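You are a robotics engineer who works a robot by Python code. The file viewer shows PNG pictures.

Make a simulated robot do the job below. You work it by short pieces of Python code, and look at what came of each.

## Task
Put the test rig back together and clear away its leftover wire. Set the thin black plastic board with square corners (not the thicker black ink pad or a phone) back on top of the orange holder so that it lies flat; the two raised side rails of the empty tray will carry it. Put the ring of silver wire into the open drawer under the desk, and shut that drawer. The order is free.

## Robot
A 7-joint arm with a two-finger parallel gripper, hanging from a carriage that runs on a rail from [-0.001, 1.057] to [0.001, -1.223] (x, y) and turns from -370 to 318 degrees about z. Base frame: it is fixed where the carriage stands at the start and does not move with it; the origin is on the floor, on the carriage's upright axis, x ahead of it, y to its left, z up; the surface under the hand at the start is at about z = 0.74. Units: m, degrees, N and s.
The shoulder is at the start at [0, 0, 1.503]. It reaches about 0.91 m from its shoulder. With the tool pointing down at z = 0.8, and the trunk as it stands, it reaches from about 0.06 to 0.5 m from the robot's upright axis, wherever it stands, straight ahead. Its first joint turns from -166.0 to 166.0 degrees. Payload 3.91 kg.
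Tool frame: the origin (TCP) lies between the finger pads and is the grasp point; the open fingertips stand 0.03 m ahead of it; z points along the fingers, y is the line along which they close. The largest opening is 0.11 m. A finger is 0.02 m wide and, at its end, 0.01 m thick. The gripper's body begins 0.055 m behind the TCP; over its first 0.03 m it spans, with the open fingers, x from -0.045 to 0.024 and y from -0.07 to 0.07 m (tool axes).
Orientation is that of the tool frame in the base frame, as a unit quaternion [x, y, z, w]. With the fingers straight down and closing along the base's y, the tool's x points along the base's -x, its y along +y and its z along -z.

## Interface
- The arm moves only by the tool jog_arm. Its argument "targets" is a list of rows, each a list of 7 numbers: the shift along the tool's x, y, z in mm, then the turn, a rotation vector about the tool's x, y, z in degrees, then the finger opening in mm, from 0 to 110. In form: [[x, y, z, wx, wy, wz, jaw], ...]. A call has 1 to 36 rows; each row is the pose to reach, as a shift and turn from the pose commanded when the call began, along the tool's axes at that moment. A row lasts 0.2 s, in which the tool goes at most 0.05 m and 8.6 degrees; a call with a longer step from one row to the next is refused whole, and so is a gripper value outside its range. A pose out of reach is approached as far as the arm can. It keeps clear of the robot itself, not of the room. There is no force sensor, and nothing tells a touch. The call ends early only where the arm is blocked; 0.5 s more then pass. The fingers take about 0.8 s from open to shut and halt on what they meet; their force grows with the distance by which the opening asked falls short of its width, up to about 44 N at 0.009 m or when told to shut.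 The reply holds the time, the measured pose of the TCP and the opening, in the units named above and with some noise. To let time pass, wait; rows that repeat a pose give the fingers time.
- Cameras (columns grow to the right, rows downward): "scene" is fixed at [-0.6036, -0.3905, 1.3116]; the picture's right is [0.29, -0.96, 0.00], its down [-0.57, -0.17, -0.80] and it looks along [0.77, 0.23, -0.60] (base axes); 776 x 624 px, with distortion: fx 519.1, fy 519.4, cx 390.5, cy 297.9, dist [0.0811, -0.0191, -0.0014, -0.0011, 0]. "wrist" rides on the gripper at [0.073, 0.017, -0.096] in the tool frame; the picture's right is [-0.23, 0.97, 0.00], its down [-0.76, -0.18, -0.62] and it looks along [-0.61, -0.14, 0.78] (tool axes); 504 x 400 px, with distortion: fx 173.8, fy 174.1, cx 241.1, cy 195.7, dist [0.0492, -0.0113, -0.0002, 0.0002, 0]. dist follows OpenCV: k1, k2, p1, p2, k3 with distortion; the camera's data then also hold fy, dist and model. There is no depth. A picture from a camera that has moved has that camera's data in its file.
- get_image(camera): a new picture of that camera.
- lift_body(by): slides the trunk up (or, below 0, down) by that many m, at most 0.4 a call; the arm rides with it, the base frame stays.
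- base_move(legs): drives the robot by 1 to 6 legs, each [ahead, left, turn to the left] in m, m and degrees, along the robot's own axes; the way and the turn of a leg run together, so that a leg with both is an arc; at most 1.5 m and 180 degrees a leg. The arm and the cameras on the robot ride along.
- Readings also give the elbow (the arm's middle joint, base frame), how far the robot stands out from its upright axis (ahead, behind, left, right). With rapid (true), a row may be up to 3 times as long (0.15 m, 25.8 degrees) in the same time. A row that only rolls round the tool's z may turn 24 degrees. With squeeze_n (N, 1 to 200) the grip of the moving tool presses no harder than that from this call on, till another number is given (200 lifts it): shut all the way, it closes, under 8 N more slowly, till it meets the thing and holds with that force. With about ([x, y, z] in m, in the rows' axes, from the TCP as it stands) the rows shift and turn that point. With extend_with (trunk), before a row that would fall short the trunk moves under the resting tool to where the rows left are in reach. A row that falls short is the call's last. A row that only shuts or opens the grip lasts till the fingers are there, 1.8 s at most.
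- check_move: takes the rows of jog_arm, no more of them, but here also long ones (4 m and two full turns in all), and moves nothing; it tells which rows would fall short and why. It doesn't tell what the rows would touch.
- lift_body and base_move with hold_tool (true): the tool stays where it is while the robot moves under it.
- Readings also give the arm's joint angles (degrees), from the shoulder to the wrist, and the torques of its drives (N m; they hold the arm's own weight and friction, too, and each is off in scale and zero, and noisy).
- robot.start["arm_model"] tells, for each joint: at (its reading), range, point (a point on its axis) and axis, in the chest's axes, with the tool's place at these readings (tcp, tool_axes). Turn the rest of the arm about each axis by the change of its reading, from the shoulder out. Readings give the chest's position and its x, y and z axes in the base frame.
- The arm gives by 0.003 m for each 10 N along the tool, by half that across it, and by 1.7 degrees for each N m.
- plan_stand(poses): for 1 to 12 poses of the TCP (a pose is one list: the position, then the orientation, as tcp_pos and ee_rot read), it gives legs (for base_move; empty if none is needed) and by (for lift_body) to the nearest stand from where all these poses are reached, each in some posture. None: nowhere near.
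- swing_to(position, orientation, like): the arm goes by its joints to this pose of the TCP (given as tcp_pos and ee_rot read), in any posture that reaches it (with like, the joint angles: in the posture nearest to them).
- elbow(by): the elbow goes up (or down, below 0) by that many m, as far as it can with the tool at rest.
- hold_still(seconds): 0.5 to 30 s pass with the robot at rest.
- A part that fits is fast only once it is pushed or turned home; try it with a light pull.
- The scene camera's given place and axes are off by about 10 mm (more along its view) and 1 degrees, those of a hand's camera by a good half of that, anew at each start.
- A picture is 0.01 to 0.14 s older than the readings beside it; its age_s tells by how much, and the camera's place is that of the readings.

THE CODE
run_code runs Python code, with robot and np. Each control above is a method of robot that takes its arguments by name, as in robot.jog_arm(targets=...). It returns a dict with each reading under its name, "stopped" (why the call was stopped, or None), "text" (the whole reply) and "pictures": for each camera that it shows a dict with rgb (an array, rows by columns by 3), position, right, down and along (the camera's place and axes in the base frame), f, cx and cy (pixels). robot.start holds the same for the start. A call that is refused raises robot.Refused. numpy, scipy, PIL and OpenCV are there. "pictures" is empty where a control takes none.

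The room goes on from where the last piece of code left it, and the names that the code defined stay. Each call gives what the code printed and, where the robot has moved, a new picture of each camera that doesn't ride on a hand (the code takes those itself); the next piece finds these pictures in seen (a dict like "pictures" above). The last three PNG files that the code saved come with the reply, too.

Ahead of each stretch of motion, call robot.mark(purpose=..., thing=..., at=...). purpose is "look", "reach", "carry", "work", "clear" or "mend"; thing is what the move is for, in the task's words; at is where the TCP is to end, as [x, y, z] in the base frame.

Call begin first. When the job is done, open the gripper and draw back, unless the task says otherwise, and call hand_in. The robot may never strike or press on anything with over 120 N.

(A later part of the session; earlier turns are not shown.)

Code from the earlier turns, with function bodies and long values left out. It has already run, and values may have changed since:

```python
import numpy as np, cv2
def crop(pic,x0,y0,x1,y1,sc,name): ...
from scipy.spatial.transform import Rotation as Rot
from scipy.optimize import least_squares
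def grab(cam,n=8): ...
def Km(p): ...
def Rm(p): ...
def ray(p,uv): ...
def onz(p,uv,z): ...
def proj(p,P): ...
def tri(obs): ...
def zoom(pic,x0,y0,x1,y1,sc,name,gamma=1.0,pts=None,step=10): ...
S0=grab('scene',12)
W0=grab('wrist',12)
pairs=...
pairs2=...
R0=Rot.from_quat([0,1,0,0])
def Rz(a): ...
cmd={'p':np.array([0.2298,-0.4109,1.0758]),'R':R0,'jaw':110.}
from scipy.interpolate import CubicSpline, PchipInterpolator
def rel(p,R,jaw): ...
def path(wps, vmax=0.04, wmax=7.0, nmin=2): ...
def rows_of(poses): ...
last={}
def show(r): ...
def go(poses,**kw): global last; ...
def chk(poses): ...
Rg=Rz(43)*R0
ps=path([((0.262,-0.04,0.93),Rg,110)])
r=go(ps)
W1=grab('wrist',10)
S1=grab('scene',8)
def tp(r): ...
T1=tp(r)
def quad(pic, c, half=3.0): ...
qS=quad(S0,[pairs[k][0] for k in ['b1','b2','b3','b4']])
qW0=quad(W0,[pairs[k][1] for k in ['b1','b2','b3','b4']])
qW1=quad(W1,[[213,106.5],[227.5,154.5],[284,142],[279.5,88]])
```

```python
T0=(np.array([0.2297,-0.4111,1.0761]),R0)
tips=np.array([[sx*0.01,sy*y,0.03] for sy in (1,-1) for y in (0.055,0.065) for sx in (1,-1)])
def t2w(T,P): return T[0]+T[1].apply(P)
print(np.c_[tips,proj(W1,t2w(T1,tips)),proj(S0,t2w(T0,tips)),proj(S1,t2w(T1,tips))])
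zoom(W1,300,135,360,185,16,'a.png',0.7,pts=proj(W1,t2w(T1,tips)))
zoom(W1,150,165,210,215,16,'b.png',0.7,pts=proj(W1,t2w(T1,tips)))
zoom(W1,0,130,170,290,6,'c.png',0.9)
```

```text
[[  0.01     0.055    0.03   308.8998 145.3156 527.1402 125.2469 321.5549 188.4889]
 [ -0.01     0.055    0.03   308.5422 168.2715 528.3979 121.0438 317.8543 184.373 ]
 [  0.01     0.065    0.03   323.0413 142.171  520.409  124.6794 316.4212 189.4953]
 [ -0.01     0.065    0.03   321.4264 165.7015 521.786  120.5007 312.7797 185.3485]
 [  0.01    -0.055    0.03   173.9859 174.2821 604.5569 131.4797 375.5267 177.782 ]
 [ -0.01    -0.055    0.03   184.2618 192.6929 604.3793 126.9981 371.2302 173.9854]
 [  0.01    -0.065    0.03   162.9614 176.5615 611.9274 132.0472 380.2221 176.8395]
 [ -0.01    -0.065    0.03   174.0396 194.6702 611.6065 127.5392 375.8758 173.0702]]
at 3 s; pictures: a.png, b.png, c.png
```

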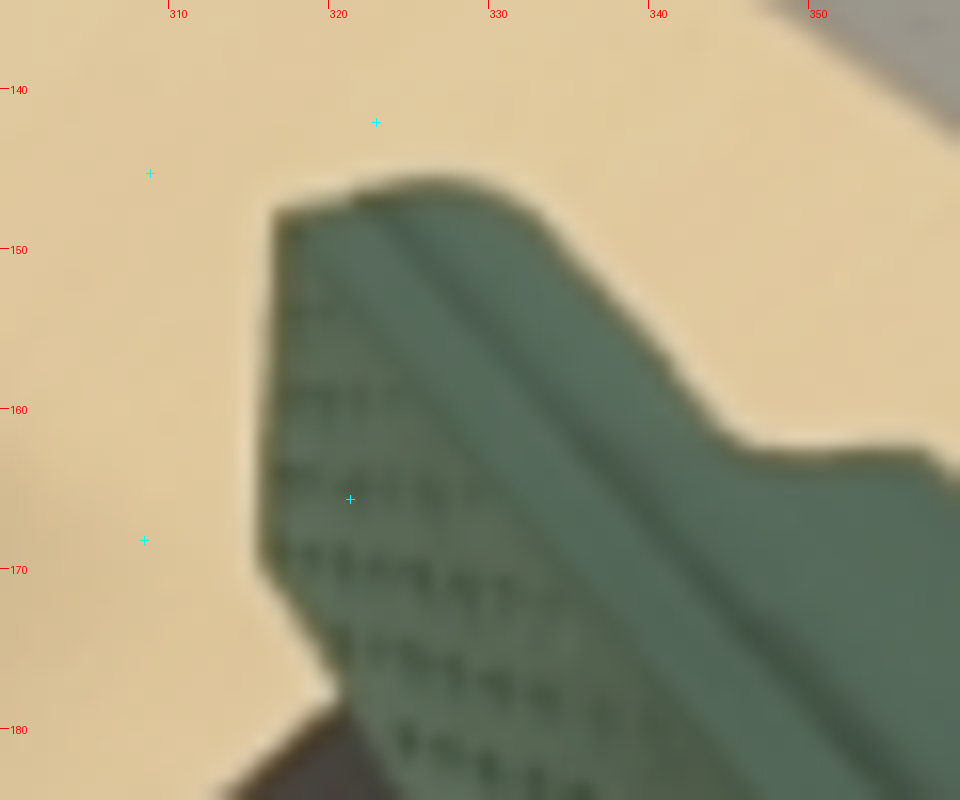

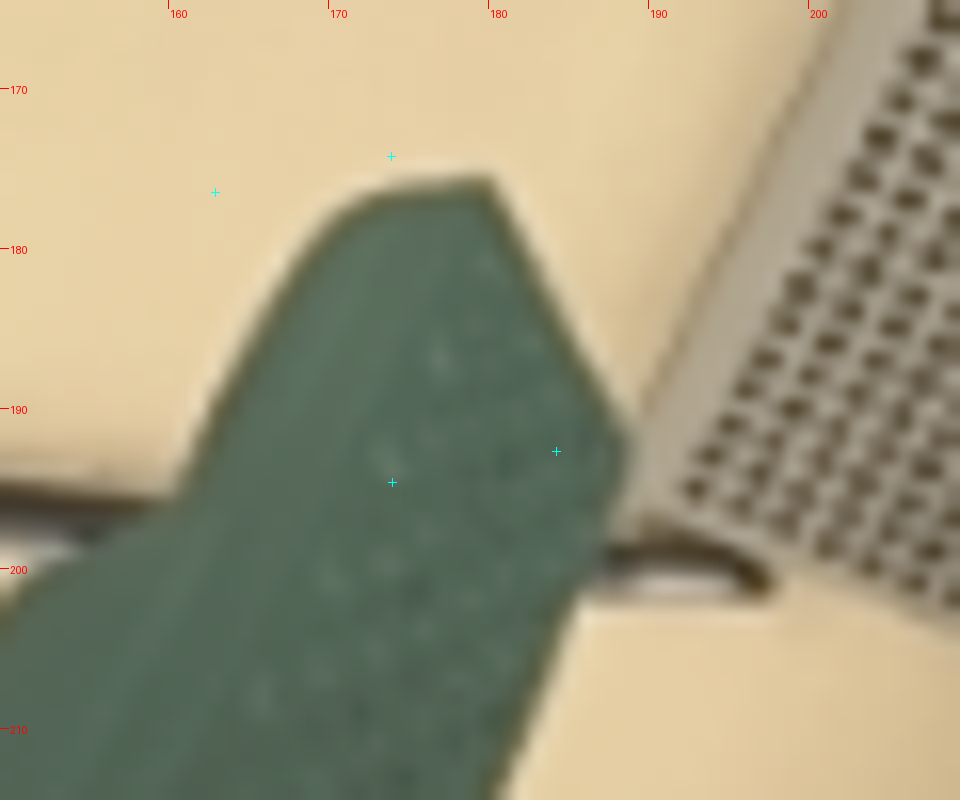

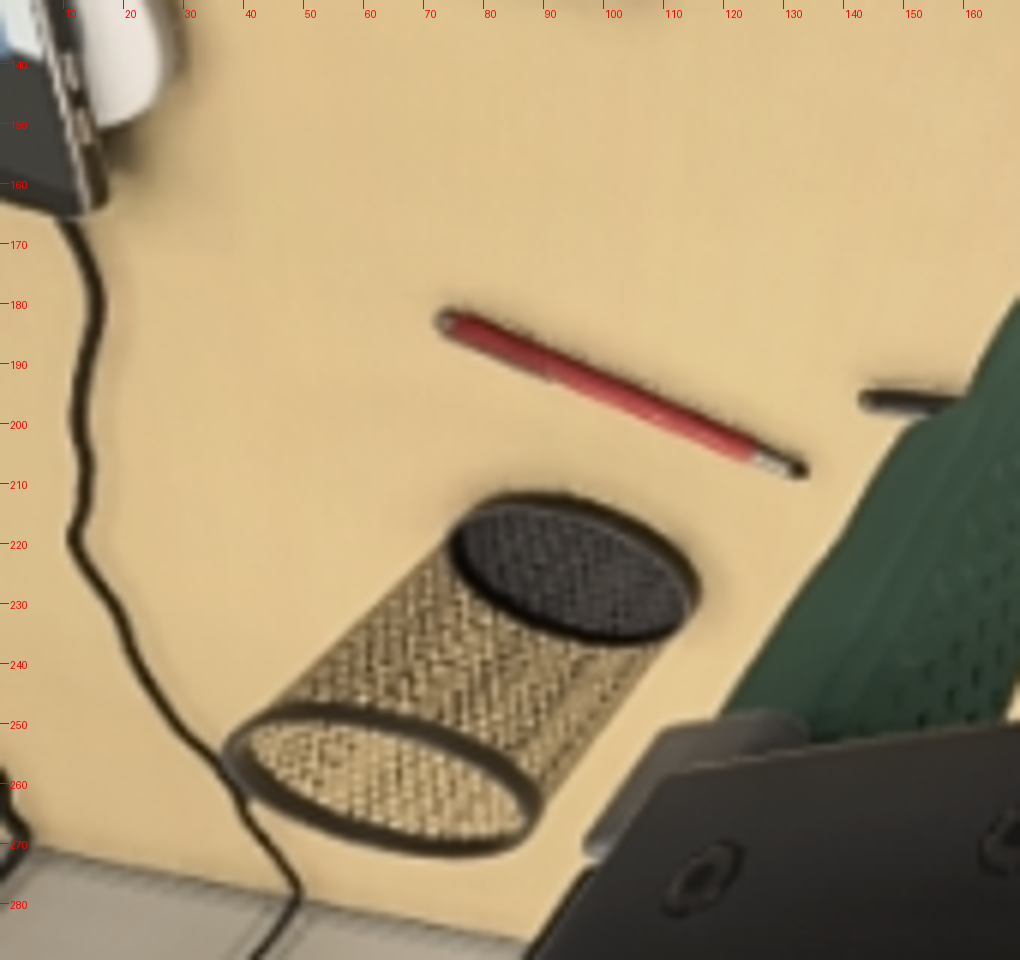

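```python
views={'S':(S0,None),'W0':(W0,T0),'W1':(W1,T1)}
obs=[] # (name, view, uv, sigma)
def add(n,v,uv,s=0.6): 
    global obs
    obs=[o for o in obs if not(o[0]==n and o[1]==v)]; obs.append((n,v,np.array(uv,float),s))
for k,(a,b) in {**pairs,**pairs2}.items():
    s=0.6 if k not in('sideR','hR','hL','postR','postL') else 1.5
    add(k,'S',a,s); add(k,'W0',b,s)
for i,k in enumerate(['b1','b2','b3','b4']): add(k,'S',qS[i],.4); add(k,'W0',qW0[i],.4); add(k,'W1',qW1[i],.4)
add('screwN','W1',(197.7,228));add('screwF','W1',(191,239));add('baseFR','W1',(186.6,239.3))
add('inNR','W1',(242.7,197.8));add('inNL','W1',(279.5,215));add('inNL','S',(313.3,182.2))
add('pentip','W1',(133,207.7));add('pentip','S',(434.7,194.2));add('pentip','W0',(312,193.2))
add('cupbase','W1',(95,224.6),1);add('cupbase','S',(467.3,180.5),1);add('cupbase','W0',(324.6,216.2),1)
add('hole','W1',(223.7,231.3),.8);add('hole','W0',(465,156.8),.8)
add('hole2','W1',(239.4,237.4),.8);add('hole2','W0',(483,153),.8)
toolobs=[('W1',T1,[.0095,.055,.03],(316.6,147.3),.6),('W1',T1,[-.0095,.055,.03],(315.4,169.5),.6),('W1',T1,[.0095,-.055,.03],(180.3,175.2),.6),('W1',T1,[-.0095,-.055,.03],(189,192.3),.6),
('S',T0,[.01,.055,.03],(528,119.8),.8),('S',T0,[.01,.064,.03],(522,119),.8),('S',T0,[.01,-.055,.03],(607.3,126.3),.8),('S',T0,[.01,-.064,.03],(614.7,126.7),.8),
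('S',T1,[.01,.055,.03],(320.6,181.3),.8),('S',T1,[.01,.064,.03],(315.3,182),.8),('S',T1,[.01,-.055,.03],(376,170.5),.8),('S',T1,[.01,-.064,.03],(380.3,169.3),.8)]
def corr(p,e):
    q=dict(p); R=Rm(p); R2=R@Rot.from_rotvec(e[3:6]).as_matrix()
    q['position']=p['position']+R@e[:3]; q['right'],q['down'],q['along']=R2.T; return q
cal={'S':np.zeros(6),'W':np.zeros(6)}; PT={}
levels=[['b1','b2','b3','b4'],['inNR','inNL','inFR','inFL'],['screwN','screwF']]
def BA(verbose=True):
    names=sorted({o[0] for o in obs}); names=[n for n in names if sum(o[0]==n for o in obs)>1]
    wv=[v for v in views if v[0]=='W']
    X0=[tri([(views[o[1]][0],o[2]) for o in obs if o[0]==n])[0] for n in names]
    no=12+6*len(wv)
    def cams(x):
        c={'S':corr(views['S'][0],x[:6])}
        for i,v in enumerate(wv): c[v]=corr(corr(views[v][0],x[6:12]),x[12+6*i:18+6*i])
        return c
    def res(x,det=False):
        c=cams(x); X=dict(zip(names,x[no:].reshape(-1,3))); r=[]; D=[]
        for v in c:
            oo=[o for o in obs if o[1]==v and o[0] in X]
            if not oo: continue
            e=proj(c[v],[X[o[0]] for o in oo])-np.array([o[2] for o in oo]); r+=list((e/np.array([o[3] for o in oo])[:,None]).ravel())
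            D+=[(o[0],v,q) for o,q in zip(oo,e)]
        for v,T,P,uv,s in toolobs:
            e=proj(c[v],t2w(T,P))[0]-uv; r+=list(e/s); D.append(('tool',v,e))
        r+=list(x[:3]/[.01,.01,.02])+list(x[3:6]/np.radians(1))+list(x[6:9]/.006)+list(x[9:12]/np.radians(.6))
        r+=list((x[12:no].reshape(-1,6)/np.r_[[.0005]*3,[np.radians(.1)]*3]).ravel())
        for L in levels:
            z=np.array([X[n][2] for n in L if n in X]); r+=list((z-z.mean())/.0004) if len(z) else []
        return D if det else np.array(r)
    s=least_squares(res,np.r_[np.zeros(no),np.ravel(X0)],loss='soft_l1',f_scale=1.5,x_scale='jac')
    x=s.x; cal['S']=x[:6]; cal['W']=x[6:12]; PT.clear(); PT.update(zip(names,x[no:].reshape(-1,3)))
    sd=np.sqrt(np.diag(np.linalg.inv(s.jac.T@s.jac)))[no:].reshape(-1,3)
    if verbose:
        print('cost',s.cost,len(s.fun)); 
        for k in 'SW': print(k,cal[k][:3]*1000,np.degrees(cal[k][3:]))
        for n,q in zip(names,sd): print(n,PT[n],(q*1000).round(1))
        print([(a,b,e.round(1).tolist()) for a,b,e in res(x,True) if np.abs(e).max()>1.0])
    return cams(x)
C=BA()
def board():
    b=np.array([PT[k] for k in ['b1','b2','b3','b4']]); L=(b[3]-b[0]+b[2]-b[1])/2; Wd=(b[1]-b[0]+b[2]-b[3])/2
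    print('board c',b.mean(0),'L',np.linalg.norm(L),np.degrees(np.arctan2(L[1],L[0]))-90,'W',np.linalg.norm(Wd),np.degrees(np.arctan2(Wd[1],Wd[0])))
board()
```

```text
cost 99.35484607209229 174
S [-4.8049 -6.9894  1.5919] [-1.1073  0.3517 -0.3115]
W [-4.5786 -1.3151  0.4066] [-0.333  -0.0304 -0.5272]
b1 [ 0.273  -0.0902  0.7378] [1.1 0.8 1.2]
b2 [ 0.3312 -0.034   0.7379] [1.3 1.  1.3]
b3 [0.2613 0.0384 0.738 ] [1.  1.1 1.3]
b4 [ 0.2032 -0.0178  0.7379] [0.9 0.8 1.3]
baseFR [ 0.5921 -0.017   0.7409] [4.1 2.4 2.9]
cupbase [ 0.6391 -0.2178  0.7438] [5.7 2.2 3.6]
hL [ 0.1742 -0.45    0.5106] [4.3 2.6 6.3]
hR [ 0.1748 -0.6197  0.5126] [4.7 3.2 6.3]
hole [0.4282 0.0151 0.82  ] [2.8 2.5 2.7]
hole2 [0.4292 0.0484 0.8184] [2.9 3.1 3. ]
inFL [0.4714 0.0655 0.8311] [2.3 2.2 1.5]
inFR [ 0.4686 -0.0015  0.8311] [2.3 2.  1.5]
inNL [0.3359 0.0666 0.8312] [1.7 1.5 1.5]
inNR [ 0.3354 -0.0008  0.8311] [1.2 1.2 1.5]
pentip [ 0.5617 -0.1572  0.7285] [5.9 2.1 5.3]
postL [ 0.2119 -0.4705  0.5124] [4.9 2.8 6.8]
postR [ 0.2114 -0.5992  0.5118] [5.2 3.2 6.8]
roll1 [ 0.0458 -0.4242  0.36  ] [3.1 1.5 4. ]
roll2 [ 0.0461 -0.4899  0.3598] [3.2 1.6 4.1]
screwF [ 0.5833 -0.008   0.7426] [3.3 2.2 2.3]
screwN [ 0.5348 -0.0084  0.7426] [2.9 2.  2.3]
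sideR [-0.0067 -0.7037  0.4265] [4.  3.1 5.7]
topFL [0.5418 0.0632 0.8285] [3.6 3.1 2.5]
topFR [0.5431 0.0018 0.8269] [3.9 3.  2.7]
[('pentip', 'S', [2.3, 1.4]), ('pentip', 'W0', [33.0, -0.2]), ('tool', 'S', [1.1, -0.7]), ('tool', 'S', [-1.2, 0.0]), ('tool', 'S', [1.1, -0.1])]
board c [ 0.2672 -0.0259  0.7379] L 0.10057468045400467 43.944612466573204 W 0.08085818328285821 43.99974817979742
at 3 s; pictures: none, as the robot has not moved
```

```python
obs=[o for o in obs if not(o[0]=='pentip' and o[1]=='W0')]
C=BA(False); board()
Rg=Rz(44)*R0
bc=np.mean([PT[k] for k in ['b1','b2','b3','b4']],0)
r=go(path([((bc[0]-.002,bc[1]-.002,0.86),Rg,110),((bc[0],bc[1],0.797),Rg,110)],vmax=0.035))
W2=grab('wrist',10); S2=grab('scene',8); T2=tp(r)
w=corr(W2,cal['W']); pp=proj(w,[PT[k] for k in ['b1','b2','b3','b4']])
qW2=quad(W2,pp); print(pp,qW2)
zoom(W2,120,60,400,270,4,'a.png',0.8,step=20,pts=qW2)
zoom(S2,280,120,420,280,6,'b.png',0.8,step=20)
```

```text
board c [ 0.2672 -0.0258  0.7381] L 0.10056230783132943 43.99622972119994 W 0.0809007646375524 44.051480605778956
stopped None
  time_s 4.6
  tcp_pos [0.2662, -0.0251, 0.7973]
  ee_rot [-0.373, 0.928, 0.001, -0.001]
  grip_width 0.1101
  joint angles [47.5, -16.1, -28.6, 84.5, -8.2, -70.6, -60.9]
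  joint torques [-0.75, 1.94, -0.56, 6.05, 0.02, -0.04, -0.14]
  elbow [-0.0332, 0.0626, 1.1516]
  chest position [-0.0002, -0.0, 1.5023]
  robot x, y, heading [0.0055, 0.002, 0.1]
  cmd [ 0.2672 -0.0258  0.797 ] meas-cmd mm [-0.989   0.6781  0.3   ] rot [ 0.0633  0.1492 -0.2057]
[[178.127  125.0473]
 [210.1335 197.4747]
 [300.9463 181.3785]
 [300.2042  94.5442]] [[178.3685 125.4537]
 [210.3656 198.003 ]
 [301.3804 181.7091]
 [301.1103  94.6505]]
at 5 s; pictures: scene, a.png, b.png
```

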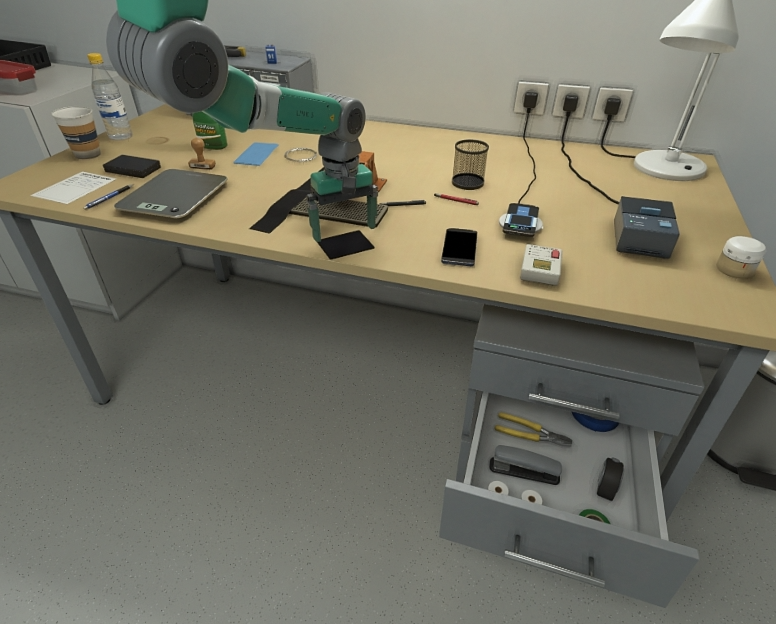

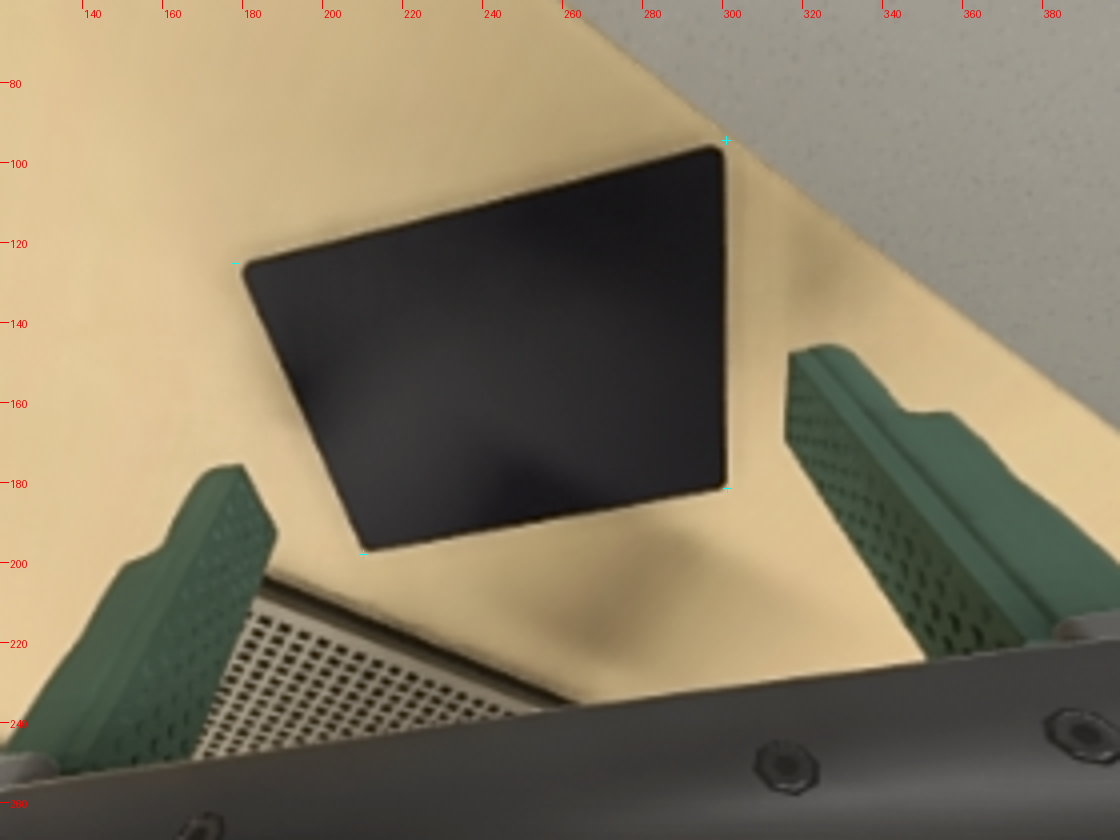

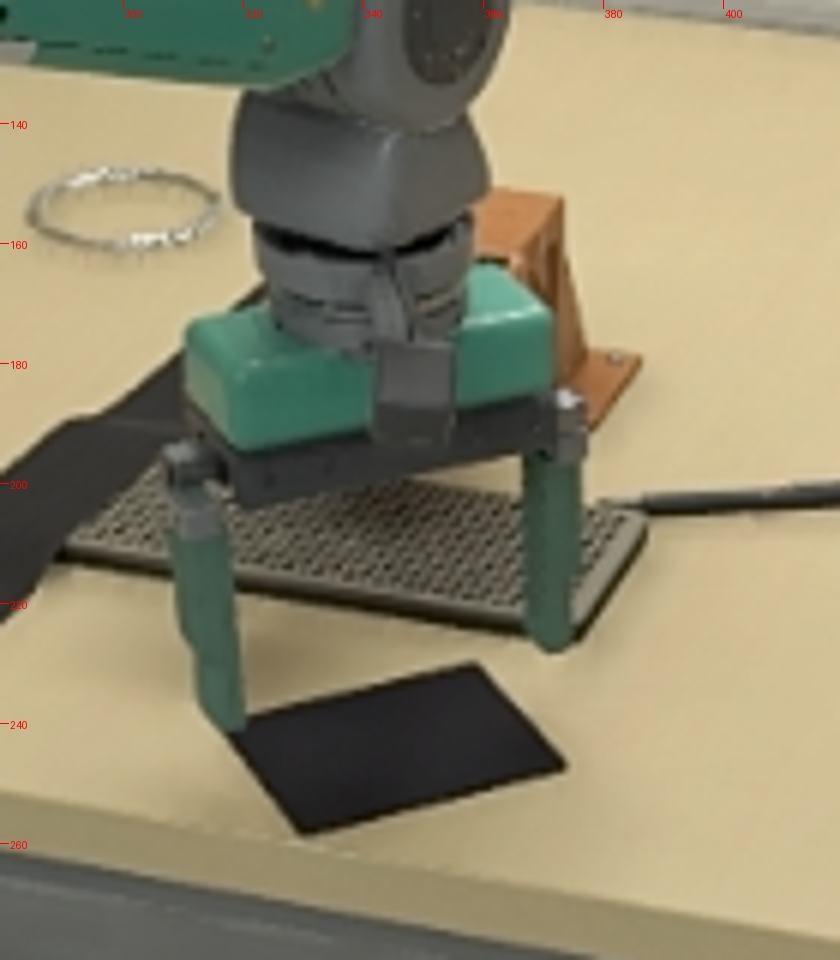

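```python
views['W2']=(W2,T2)
for i,k in enumerate(['b1','b2','b3','b4']): add(k,'W2',qW2[i],.4)
C=BA(False); board()
bc=np.mean([PT[k] for k in ['b1','b2','b3','b4']],0)
print(T2[1].inv().apply(np.array([PT[k] for k in ['b1','b2','b3','b4']])-T2[0]))
tgt=np.array([bc[0]+.0005,bc[1]-.0003,0.7660])
p0=cmd['p'].copy()
r=go([(p0+(tgt-p0)*t,Rg,110) for t in (0.2,0.5,0.75,0.9,1.0)])
W3=grab('wrist',10); S3=grab('scene',8); T3=tp(r)
w=corr(W3,cal['W']); pp=proj(w,[PT[k] for k in ['b1','b2','b3','b4']])
zoom(W3,140,80,380,250,4.6,'a.png',0.7,step=20,pts=pp)
zoom(S3,300,200,390,270,11,'b.png',0.7,step=10)
```

```text
board c [ 0.2671 -0.0257  0.7384] L 0.10058430128236667 44.055136937845106 W 0.08088718691856607 44.02603860852948
[[ 0.0399 -0.0516  0.0589]
 [-0.041  -0.0513  0.0587]
 [-0.0405  0.0493  0.0589]
 [ 0.0404  0.049   0.0591]]
stopped None
  time_s 5.9
  tcp_pos [0.2674, -0.0267, 0.7702]
  ee_rot [-0.373, 0.928, 0.001, 0.0]
  grip_width 0.1099
  joint angles [47.1, -13.6, -29.2, 77.6, -7.2, -65.9, -59.5]
  joint torques [-0.92, 0.67, -1.3, 2.78, 0.22, 0.33, 0.01]
  elbow [-0.022, 0.0497, 1.1507]
  chest position [-0.0003, -0.0001, 1.5026]
  robot x, y, heading [0.0055, 0.002, 0.1]
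  cmd [ 0.2676 -0.026   0.766 ] meas-cmd mm [-0.1559 -0.7156  4.2   ] rot [ 0.1062  0.0429 -0.2057]
at 6 s; pictures: scene, a.png, b.png
```

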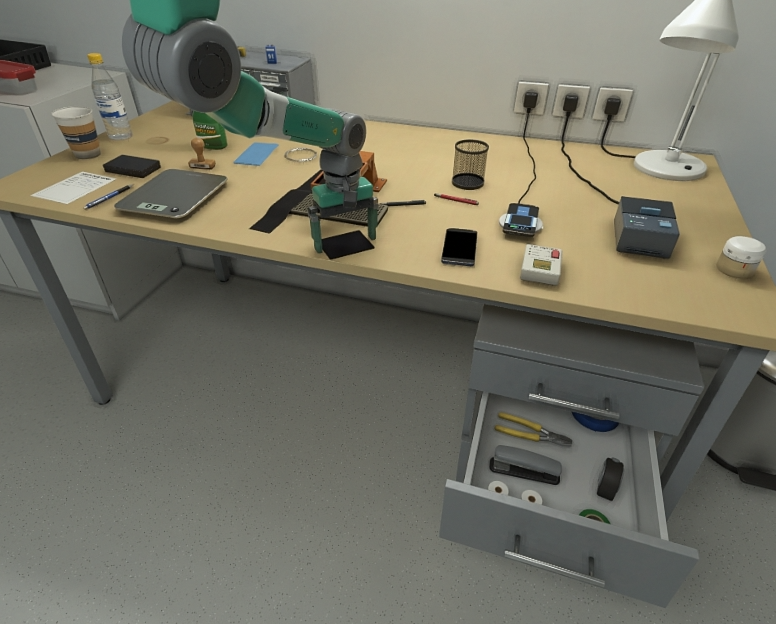

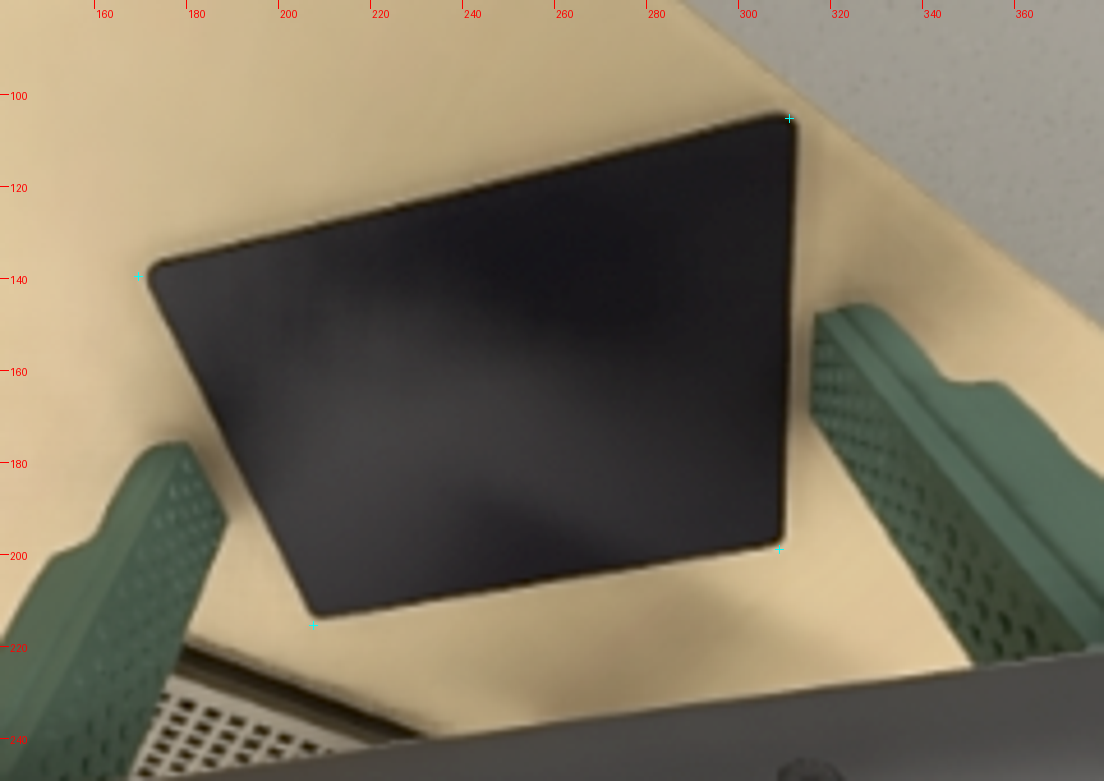

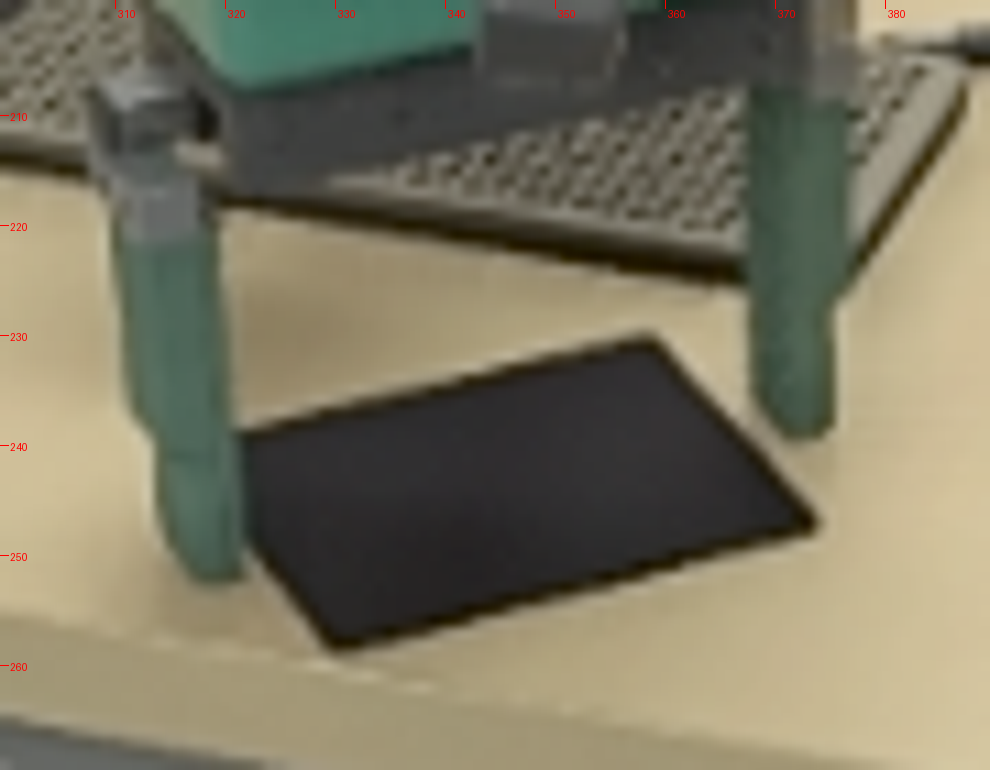

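```python
qW3=quad(W3,pp); print(qW3-pp)
def board_in_tool(Wp,T,q,L=0.1006,Wd=0.0809):
    w=corr(Wp,cal['W'])
    M=np.array([[Wd/2,-L/2,0],[-Wd/2,-L/2,0],[-Wd/2,L/2,0],[Wd/2,L/2,0]])
    def f(x): return (proj(w,t2w(T,Rot.from_rotvec(x[3:]).apply(M)+x[:3]))-q).ravel()
    s=least_squares(f,[0,0,.03,0,0,0]); print('board in tool mm',s.x[:3]*1000,'deg',np.degrees(s.x[3:]),'res',s.fun.round(1)); return s.x
board_in_tool(W2,T2,qW2);board_in_tool(W3,T3,qW3)
print(T3[1].inv().apply(W3['position']-T3[0]),T2[1].inv().apply(W2['position']-T2[0]),T1[1].inv().apply(W1['position']-T1[0]),T0[1].inv().apply(W0['position']-T0[0]))
```

```text
[[-0.286  -2.4654]
 [-0.0768 -0.7344]
 [ 1.1371 -0.6821]
 [ 2.2165 -2.9295]]
board in tool mm [-0.352  -0.9884 58.6812] deg [ 0.3607 -0.1111 -0.1861] res [-0. -0. -0.  0.  0. -0. -0.  0.]
board in tool mm [ 1.319   1.8417 30.9505] deg [ 0.1487 -0.1938 -0.018 ] res [-0.  -0.  -0.   0.   0.1 -0.1 -0.   0.1]
[ 0.0739  0.0184 -0.0956] [ 0.0721  0.0162 -0.0947] [ 0.0729  0.0172 -0.0962] [ 0.0736  0.0166 -0.094 ]
at 6 s; pictures: none, as the robot has not moved
```

```python
p=cmd['p'].copy(); p[2]=0.7692
r=go([(p,Rg,109),(p,Rg,0)],squeeze_n=16)
W4=grab('wrist',6); T4=tp(r)
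zoom(W4,140,80,380,250,4.6,'a.png',0.7,step=20)
```

```text
stopped None
  time_s 7.3
  tcp_pos [0.2671, -0.0251, 0.7693]
  ee_rot [-0.373, 0.928, 0.001, 0.0]
  grip_width 0.0988
  joint angles [47.0, -13.6, -29.1, 77.7, -7.2, -65.9, -59.4]
  joint torques [-0.57, 2.38, -0.95, 4.92, 0.1, 0.06, -0.13]
  elbow [-0.0208, 0.0522, 1.1469]
  chest position [-0.0003, -0.0, 1.5023]
  robot x, y, heading [0.0055, 0.002, 0.1]
  cmd [ 0.2676 -0.026   0.7692] meas-cmd mm [-0.4559  0.8844  0.1   ] rot [ 0.1062  0.0429 -0.2057]
at 7 s; pictures: scene, a.png
```

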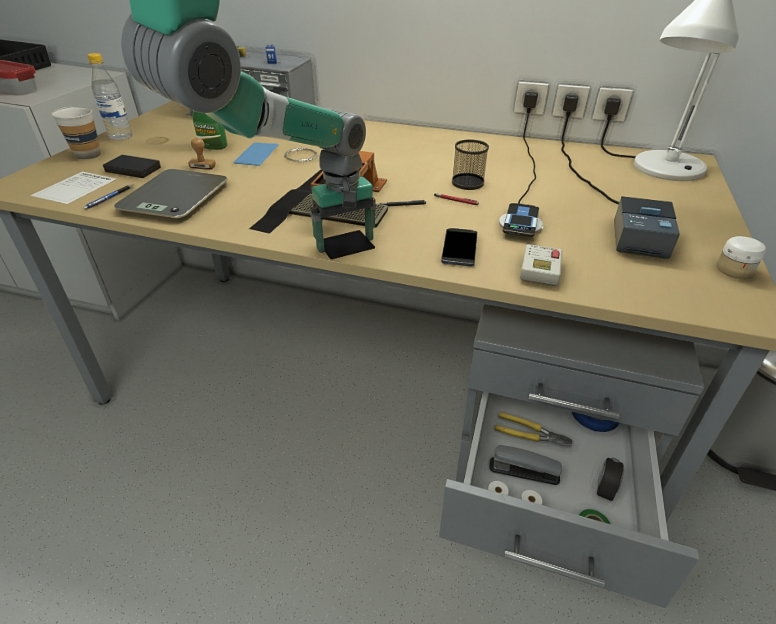

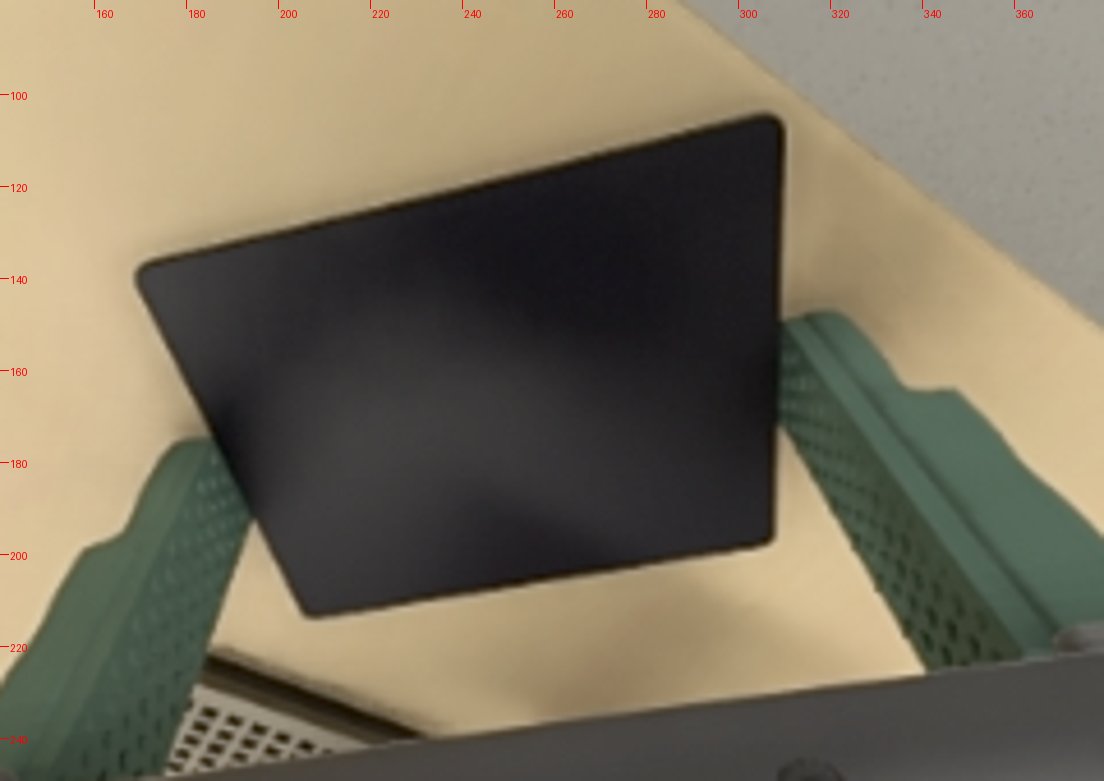

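```python
qW4=quad(W4,qW3+[-2,0]); x4=board_in_tool(W4,T4,qW4)
robot.mark(purpose='carry',thing='thin black plastic board',at=[0.402,0.033,0.864])
p=cmd['p'].copy()
r=go([(p+[0,0,d],Rg,0) for d in (0.004,0.012,0.024)])
W5=grab('wrist',4); T5=tp(r); qW5=quad(W5,qW4); print(qW5-qW4); board_in_tool(W5,T5,qW5)
zoom(W5,140,80,380,250,4.6,'a.png',0.7,step=20,pts=qW4)
```

```text
board in tool mm [ 1.7168 -1.0985 30.6512] deg [ 0.2096 -0.1397 -0.1044] res [-0.  -0.1  0.   0.   0.1 -0.  -0.   0.1]
stopped None
  time_s 8.4
  tcp_pos [0.2681, -0.0255, 0.7937]
  ee_rot [-0.373, 0.928, 0.001, 0.0]
  grip_width 0.0987
  joint angles [46.5, -15.7, -28.0, 83.6, -7.7, -69.8, -60.5]
  joint torques [-0.34, 3.24, -1.3, 5.82, 0.05, -0.12, -0.03]
  elbow [-0.0318, 0.0576, 1.1506]
  chest position [-0.0003, -0.0, 1.5023]
  robot x, y, heading [0.0055, 0.002, 0.1]
  cmd [ 0.2676 -0.026   0.7932] meas-cmd mm [0.5441 0.4844 0.5   ] rot [ 0.1062  0.0429 -0.2057]
[[ 0.1819  0.3053]
 [ 0.0984 -0.0247]
 [ 0.0791  0.0644]
 [-0.0049  0.4253]]
board in tool mm [ 0.3566  0.8855 31.6148] deg [ 0.0992 -0.0876 -0.1301] res [-0.  -0.1  0.1  0.  -0.  -0.  -0.   0. ]
at 8 s; pictures: scene, a.png
```

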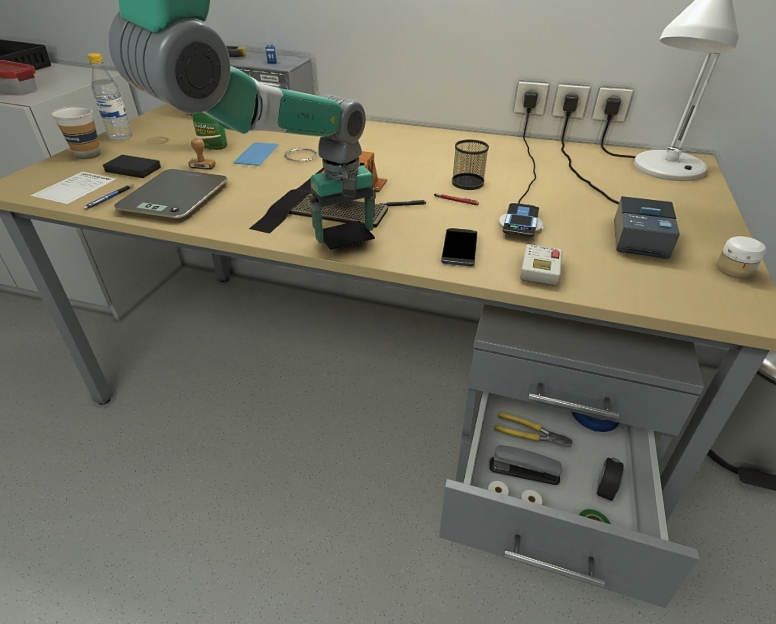

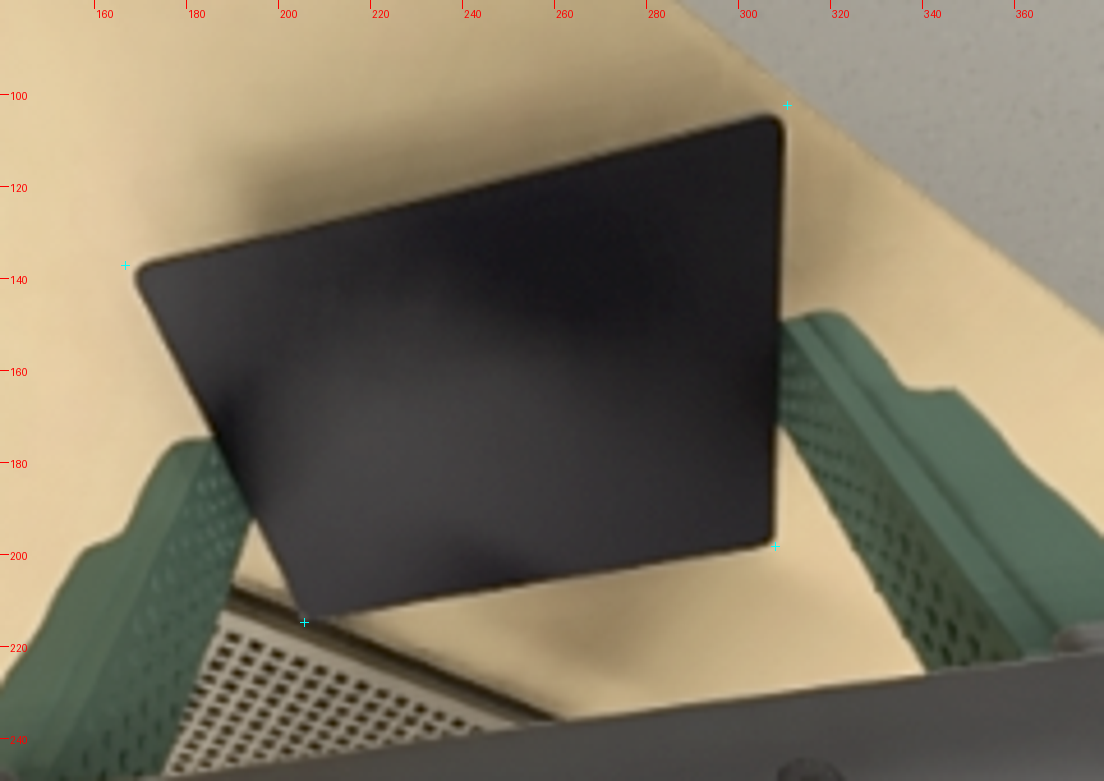

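```python
p=cmd['p'].copy()
Rp=Rz(0)*R0
ps=path([((p[0]-0.002,p[1]-0.002,0.875),Rg,0),((0.30,-0.01,0.908),Rz(32)*R0,0),((0.402,0.0325,0.90),Rp,0)],vmax=0.03,wmax=6)
for q in ps: print(q[0],(q[1]*R0.inv()).as_rotvec(degrees=True)[2].round(1))
chk(ps)
r=go(ps)
W6=grab('wrist',10); S6=grab('scene',8); T6=tp(r)
w=corr(W6,cal['W']); pp=proj(w,[PT[k] for k in ['inNR','inNL','inFR','inFL','topFR','topFL']])
zoom(W6,120,30,400,260,4,'a.png',0.8,step=20,pts=pp)
zoom(S6,280,100,420,230,7,'b.png',0.8,step=20)
```

```text
[ 0.2671 -0.0264  0.8013] 44.0
[ 0.2663 -0.0273  0.8211] 44.0
[ 0.2657 -0.0279  0.849 ] 44.0
[ 0.2657 -0.0279  0.877 ] 43.9
[ 0.2793 -0.0206  0.8977] 39.1
[ 0.2954 -0.0122  0.9073] 33.5
[ 0.3122 -0.0043  0.908 ] 28.0
[0.3293 0.0035 0.9078] 22.4
[0.3469 0.0111 0.9071] 16.8
[0.3648 0.0185 0.9058] 11.2
[0.3831 0.0256 0.9035] 5.6
[0.3964 0.0305 0.9012] 1.6
[0.402  0.0325 0.9   ] 0.0
every row is in reach
stopped None
  time_s 11.3
  tcp_pos [0.4018, 0.0324, 0.8992]
  ee_rot [0.001, 1.0, 0.001, 0.0]
  grip_width 0.0987
  joint angles [44.2, 5.7, -53.5, 85.0, 4.7, -88.4, 9.1]
  joint torques [-0.07, 8.06, 1.15, 7.31, 0.09, 0.0, -0.11]
  elbow [0.0619, -0.0181, 1.1514]
  chest position [-0.0003, -0.0, 1.5021]
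  robot x, y, heading [0.0055, 0.002, 0.1]
  cmd [0.402  0.0325 0.9   ] meas-cmd mm [-0.2 -0.1 -0.8] rot [ 0.1146  0.     -0.1146]
at 11 s; pictures: scene, a.png, b.png
```

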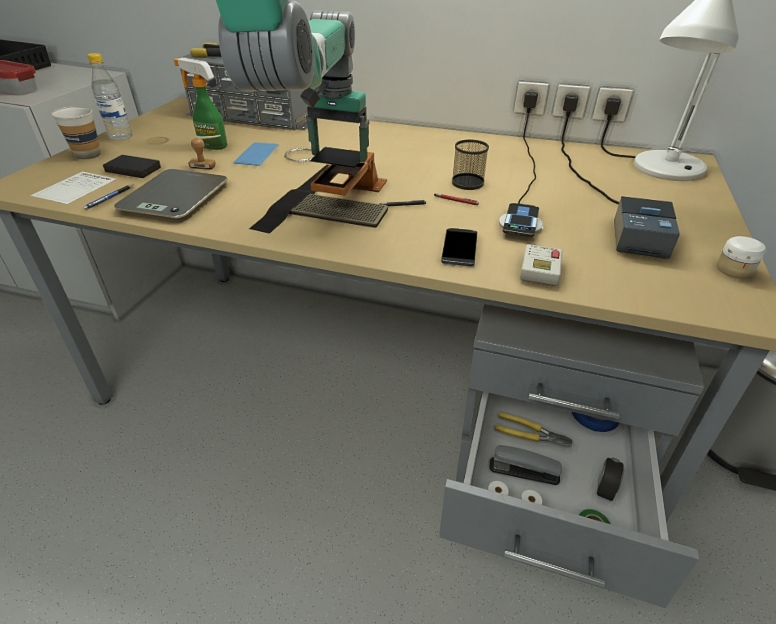

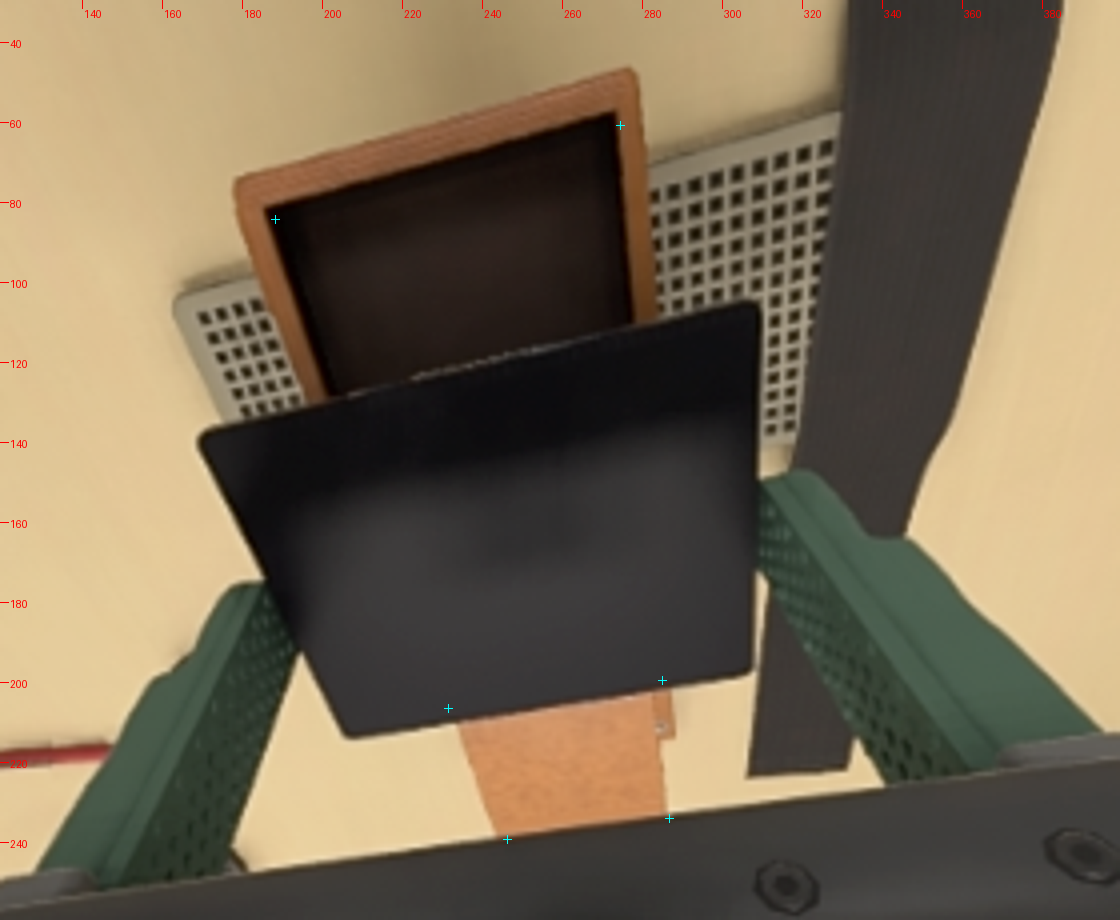

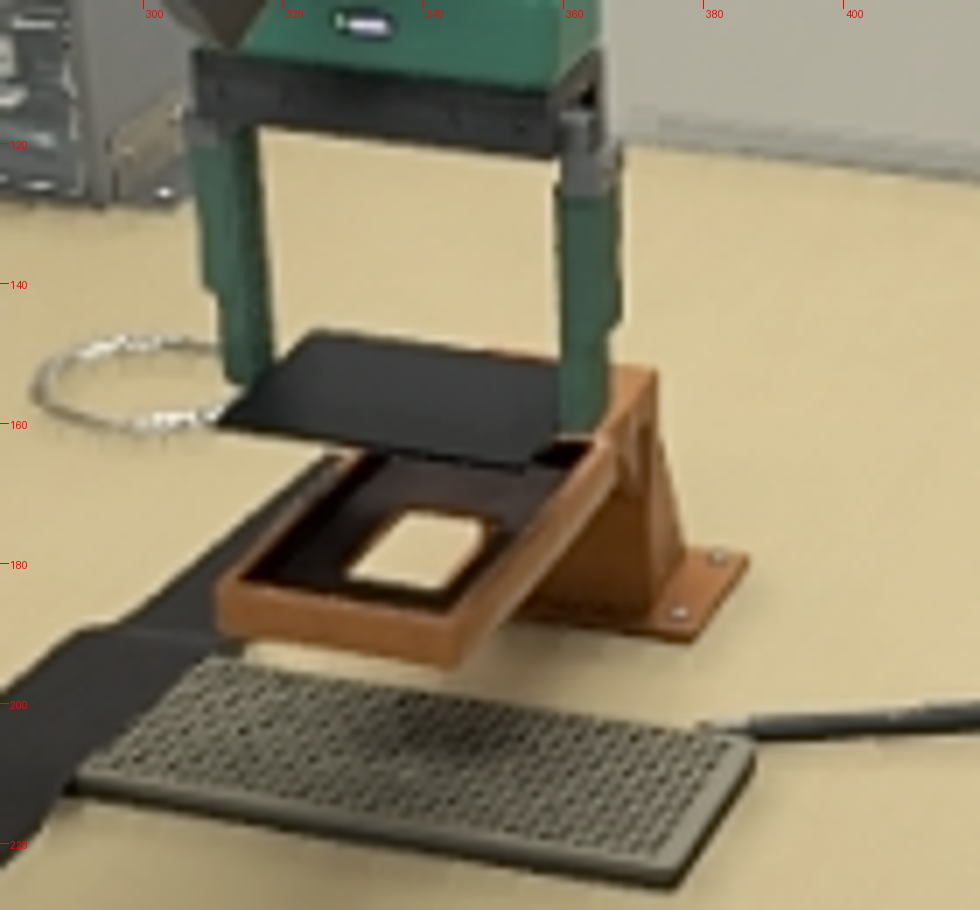

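```python
views['W6']=(W6,T6)
add('inNR','W6',(185.3,81.3));add('inNL','W6',(273.6,57.2))
views['W3']=(W3,T3)
for i,k in enumerate(['b1','b2','b3','b4']): add(k,'W3',qW3[i],.4)
toolobs+= [('S',T6,[.0405,.05,.029],(310,160.3),.8),('S',T6,[.0405,-.05,.029],(354.6,166.3),.8),('S',T6,[-.0405,.05,.029],(324.8,146.3),.8)]
C=BA(); board()
zoom(W6,300,150,504,300,5,'a.png',1,step=20)
zoom(W0,450,170,504,230,14,'b.png',1,step=10)
zoom(W6,170,35,300,140,8,'c.png',0.7,step=10)
```

```text
cost 18.44459488966805 216
S [-0.3288 -6.0734  3.2346] [-1.0048  0.0965 -0.3628]
W [-5.2966 -1.004   0.615 ] [-0.3074  0.1751 -0.554 ]
b1 [ 0.2723 -0.0899  0.7392] [0.7 0.5 0.9]
b2 [ 0.3302 -0.0338  0.7394] [0.9 0.6 0.9]
b3 [0.2605 0.0383 0.7395] [0.7 0.8 1. ]
b4 [ 0.2025 -0.0178  0.7394] [0.6 0.6 0.9]
baseFR [ 0.5903 -0.016   0.7422] [3.7 2.  2.7]
cupbase [ 0.6382 -0.216   0.7442] [5.4 1.8 3.4]
hL [ 0.1744 -0.4488  0.5127] [3.9 2.6 6.2]
hR [ 0.1755 -0.6177  0.5147] [4.2 3.  6.2]
hole [0.4266 0.0151 0.8213] [2.7 2.5 2.6]
hole2 [0.4274 0.0481 0.82  ] [2.8 3.  2.8]
inFL [0.4699 0.0657 0.8329] [1.9 1.7 1. ]
inFR [ 0.467  -0.0014  0.8329] [1.9 1.5 1. ]
inNL [0.3341 0.0661 0.833 ] [0.7 0.7 1. ]
inNR [ 0.3336 -0.0016  0.833 ] [0.7 0.6 0.9]
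pentip [ 0.5434 -0.153   0.7413] [4.5 1.3 3.2]
postL [ 0.212  -0.469   0.5145] [4.6 2.7 6.7]
postR [ 0.2118 -0.5972  0.5139] [4.7 3.1 6.7]
roll1 [ 0.0464 -0.4232  0.3629] [2.2 1.4 3.6]
roll2 [ 0.0469 -0.4886  0.3626] [2.3 1.4 3.7]
screwF [ 0.5815 -0.0071  0.744 ] [2.9 1.7 2. ]
screwN [ 0.5331 -0.0077  0.744 ] [2.7 1.6 2. ]
sideR [-0.0051 -0.7017  0.4288] [3.2 2.9 5.4]
topFL [0.5409 0.0642 0.8297] [3.3 2.8 2.2]
topFR [0.5424 0.0029 0.828 ] [3.6 2.6 2.4]
[('tool', 'S', [1.1, 0.2])]
board c [ 0.2664 -0.0258  0.7394] L 0.10032079162170018 44.07235519295904 W 0.08066402456285975 44.04478008165295
at 11 s; pictures: a.png, b.png, c.png
```

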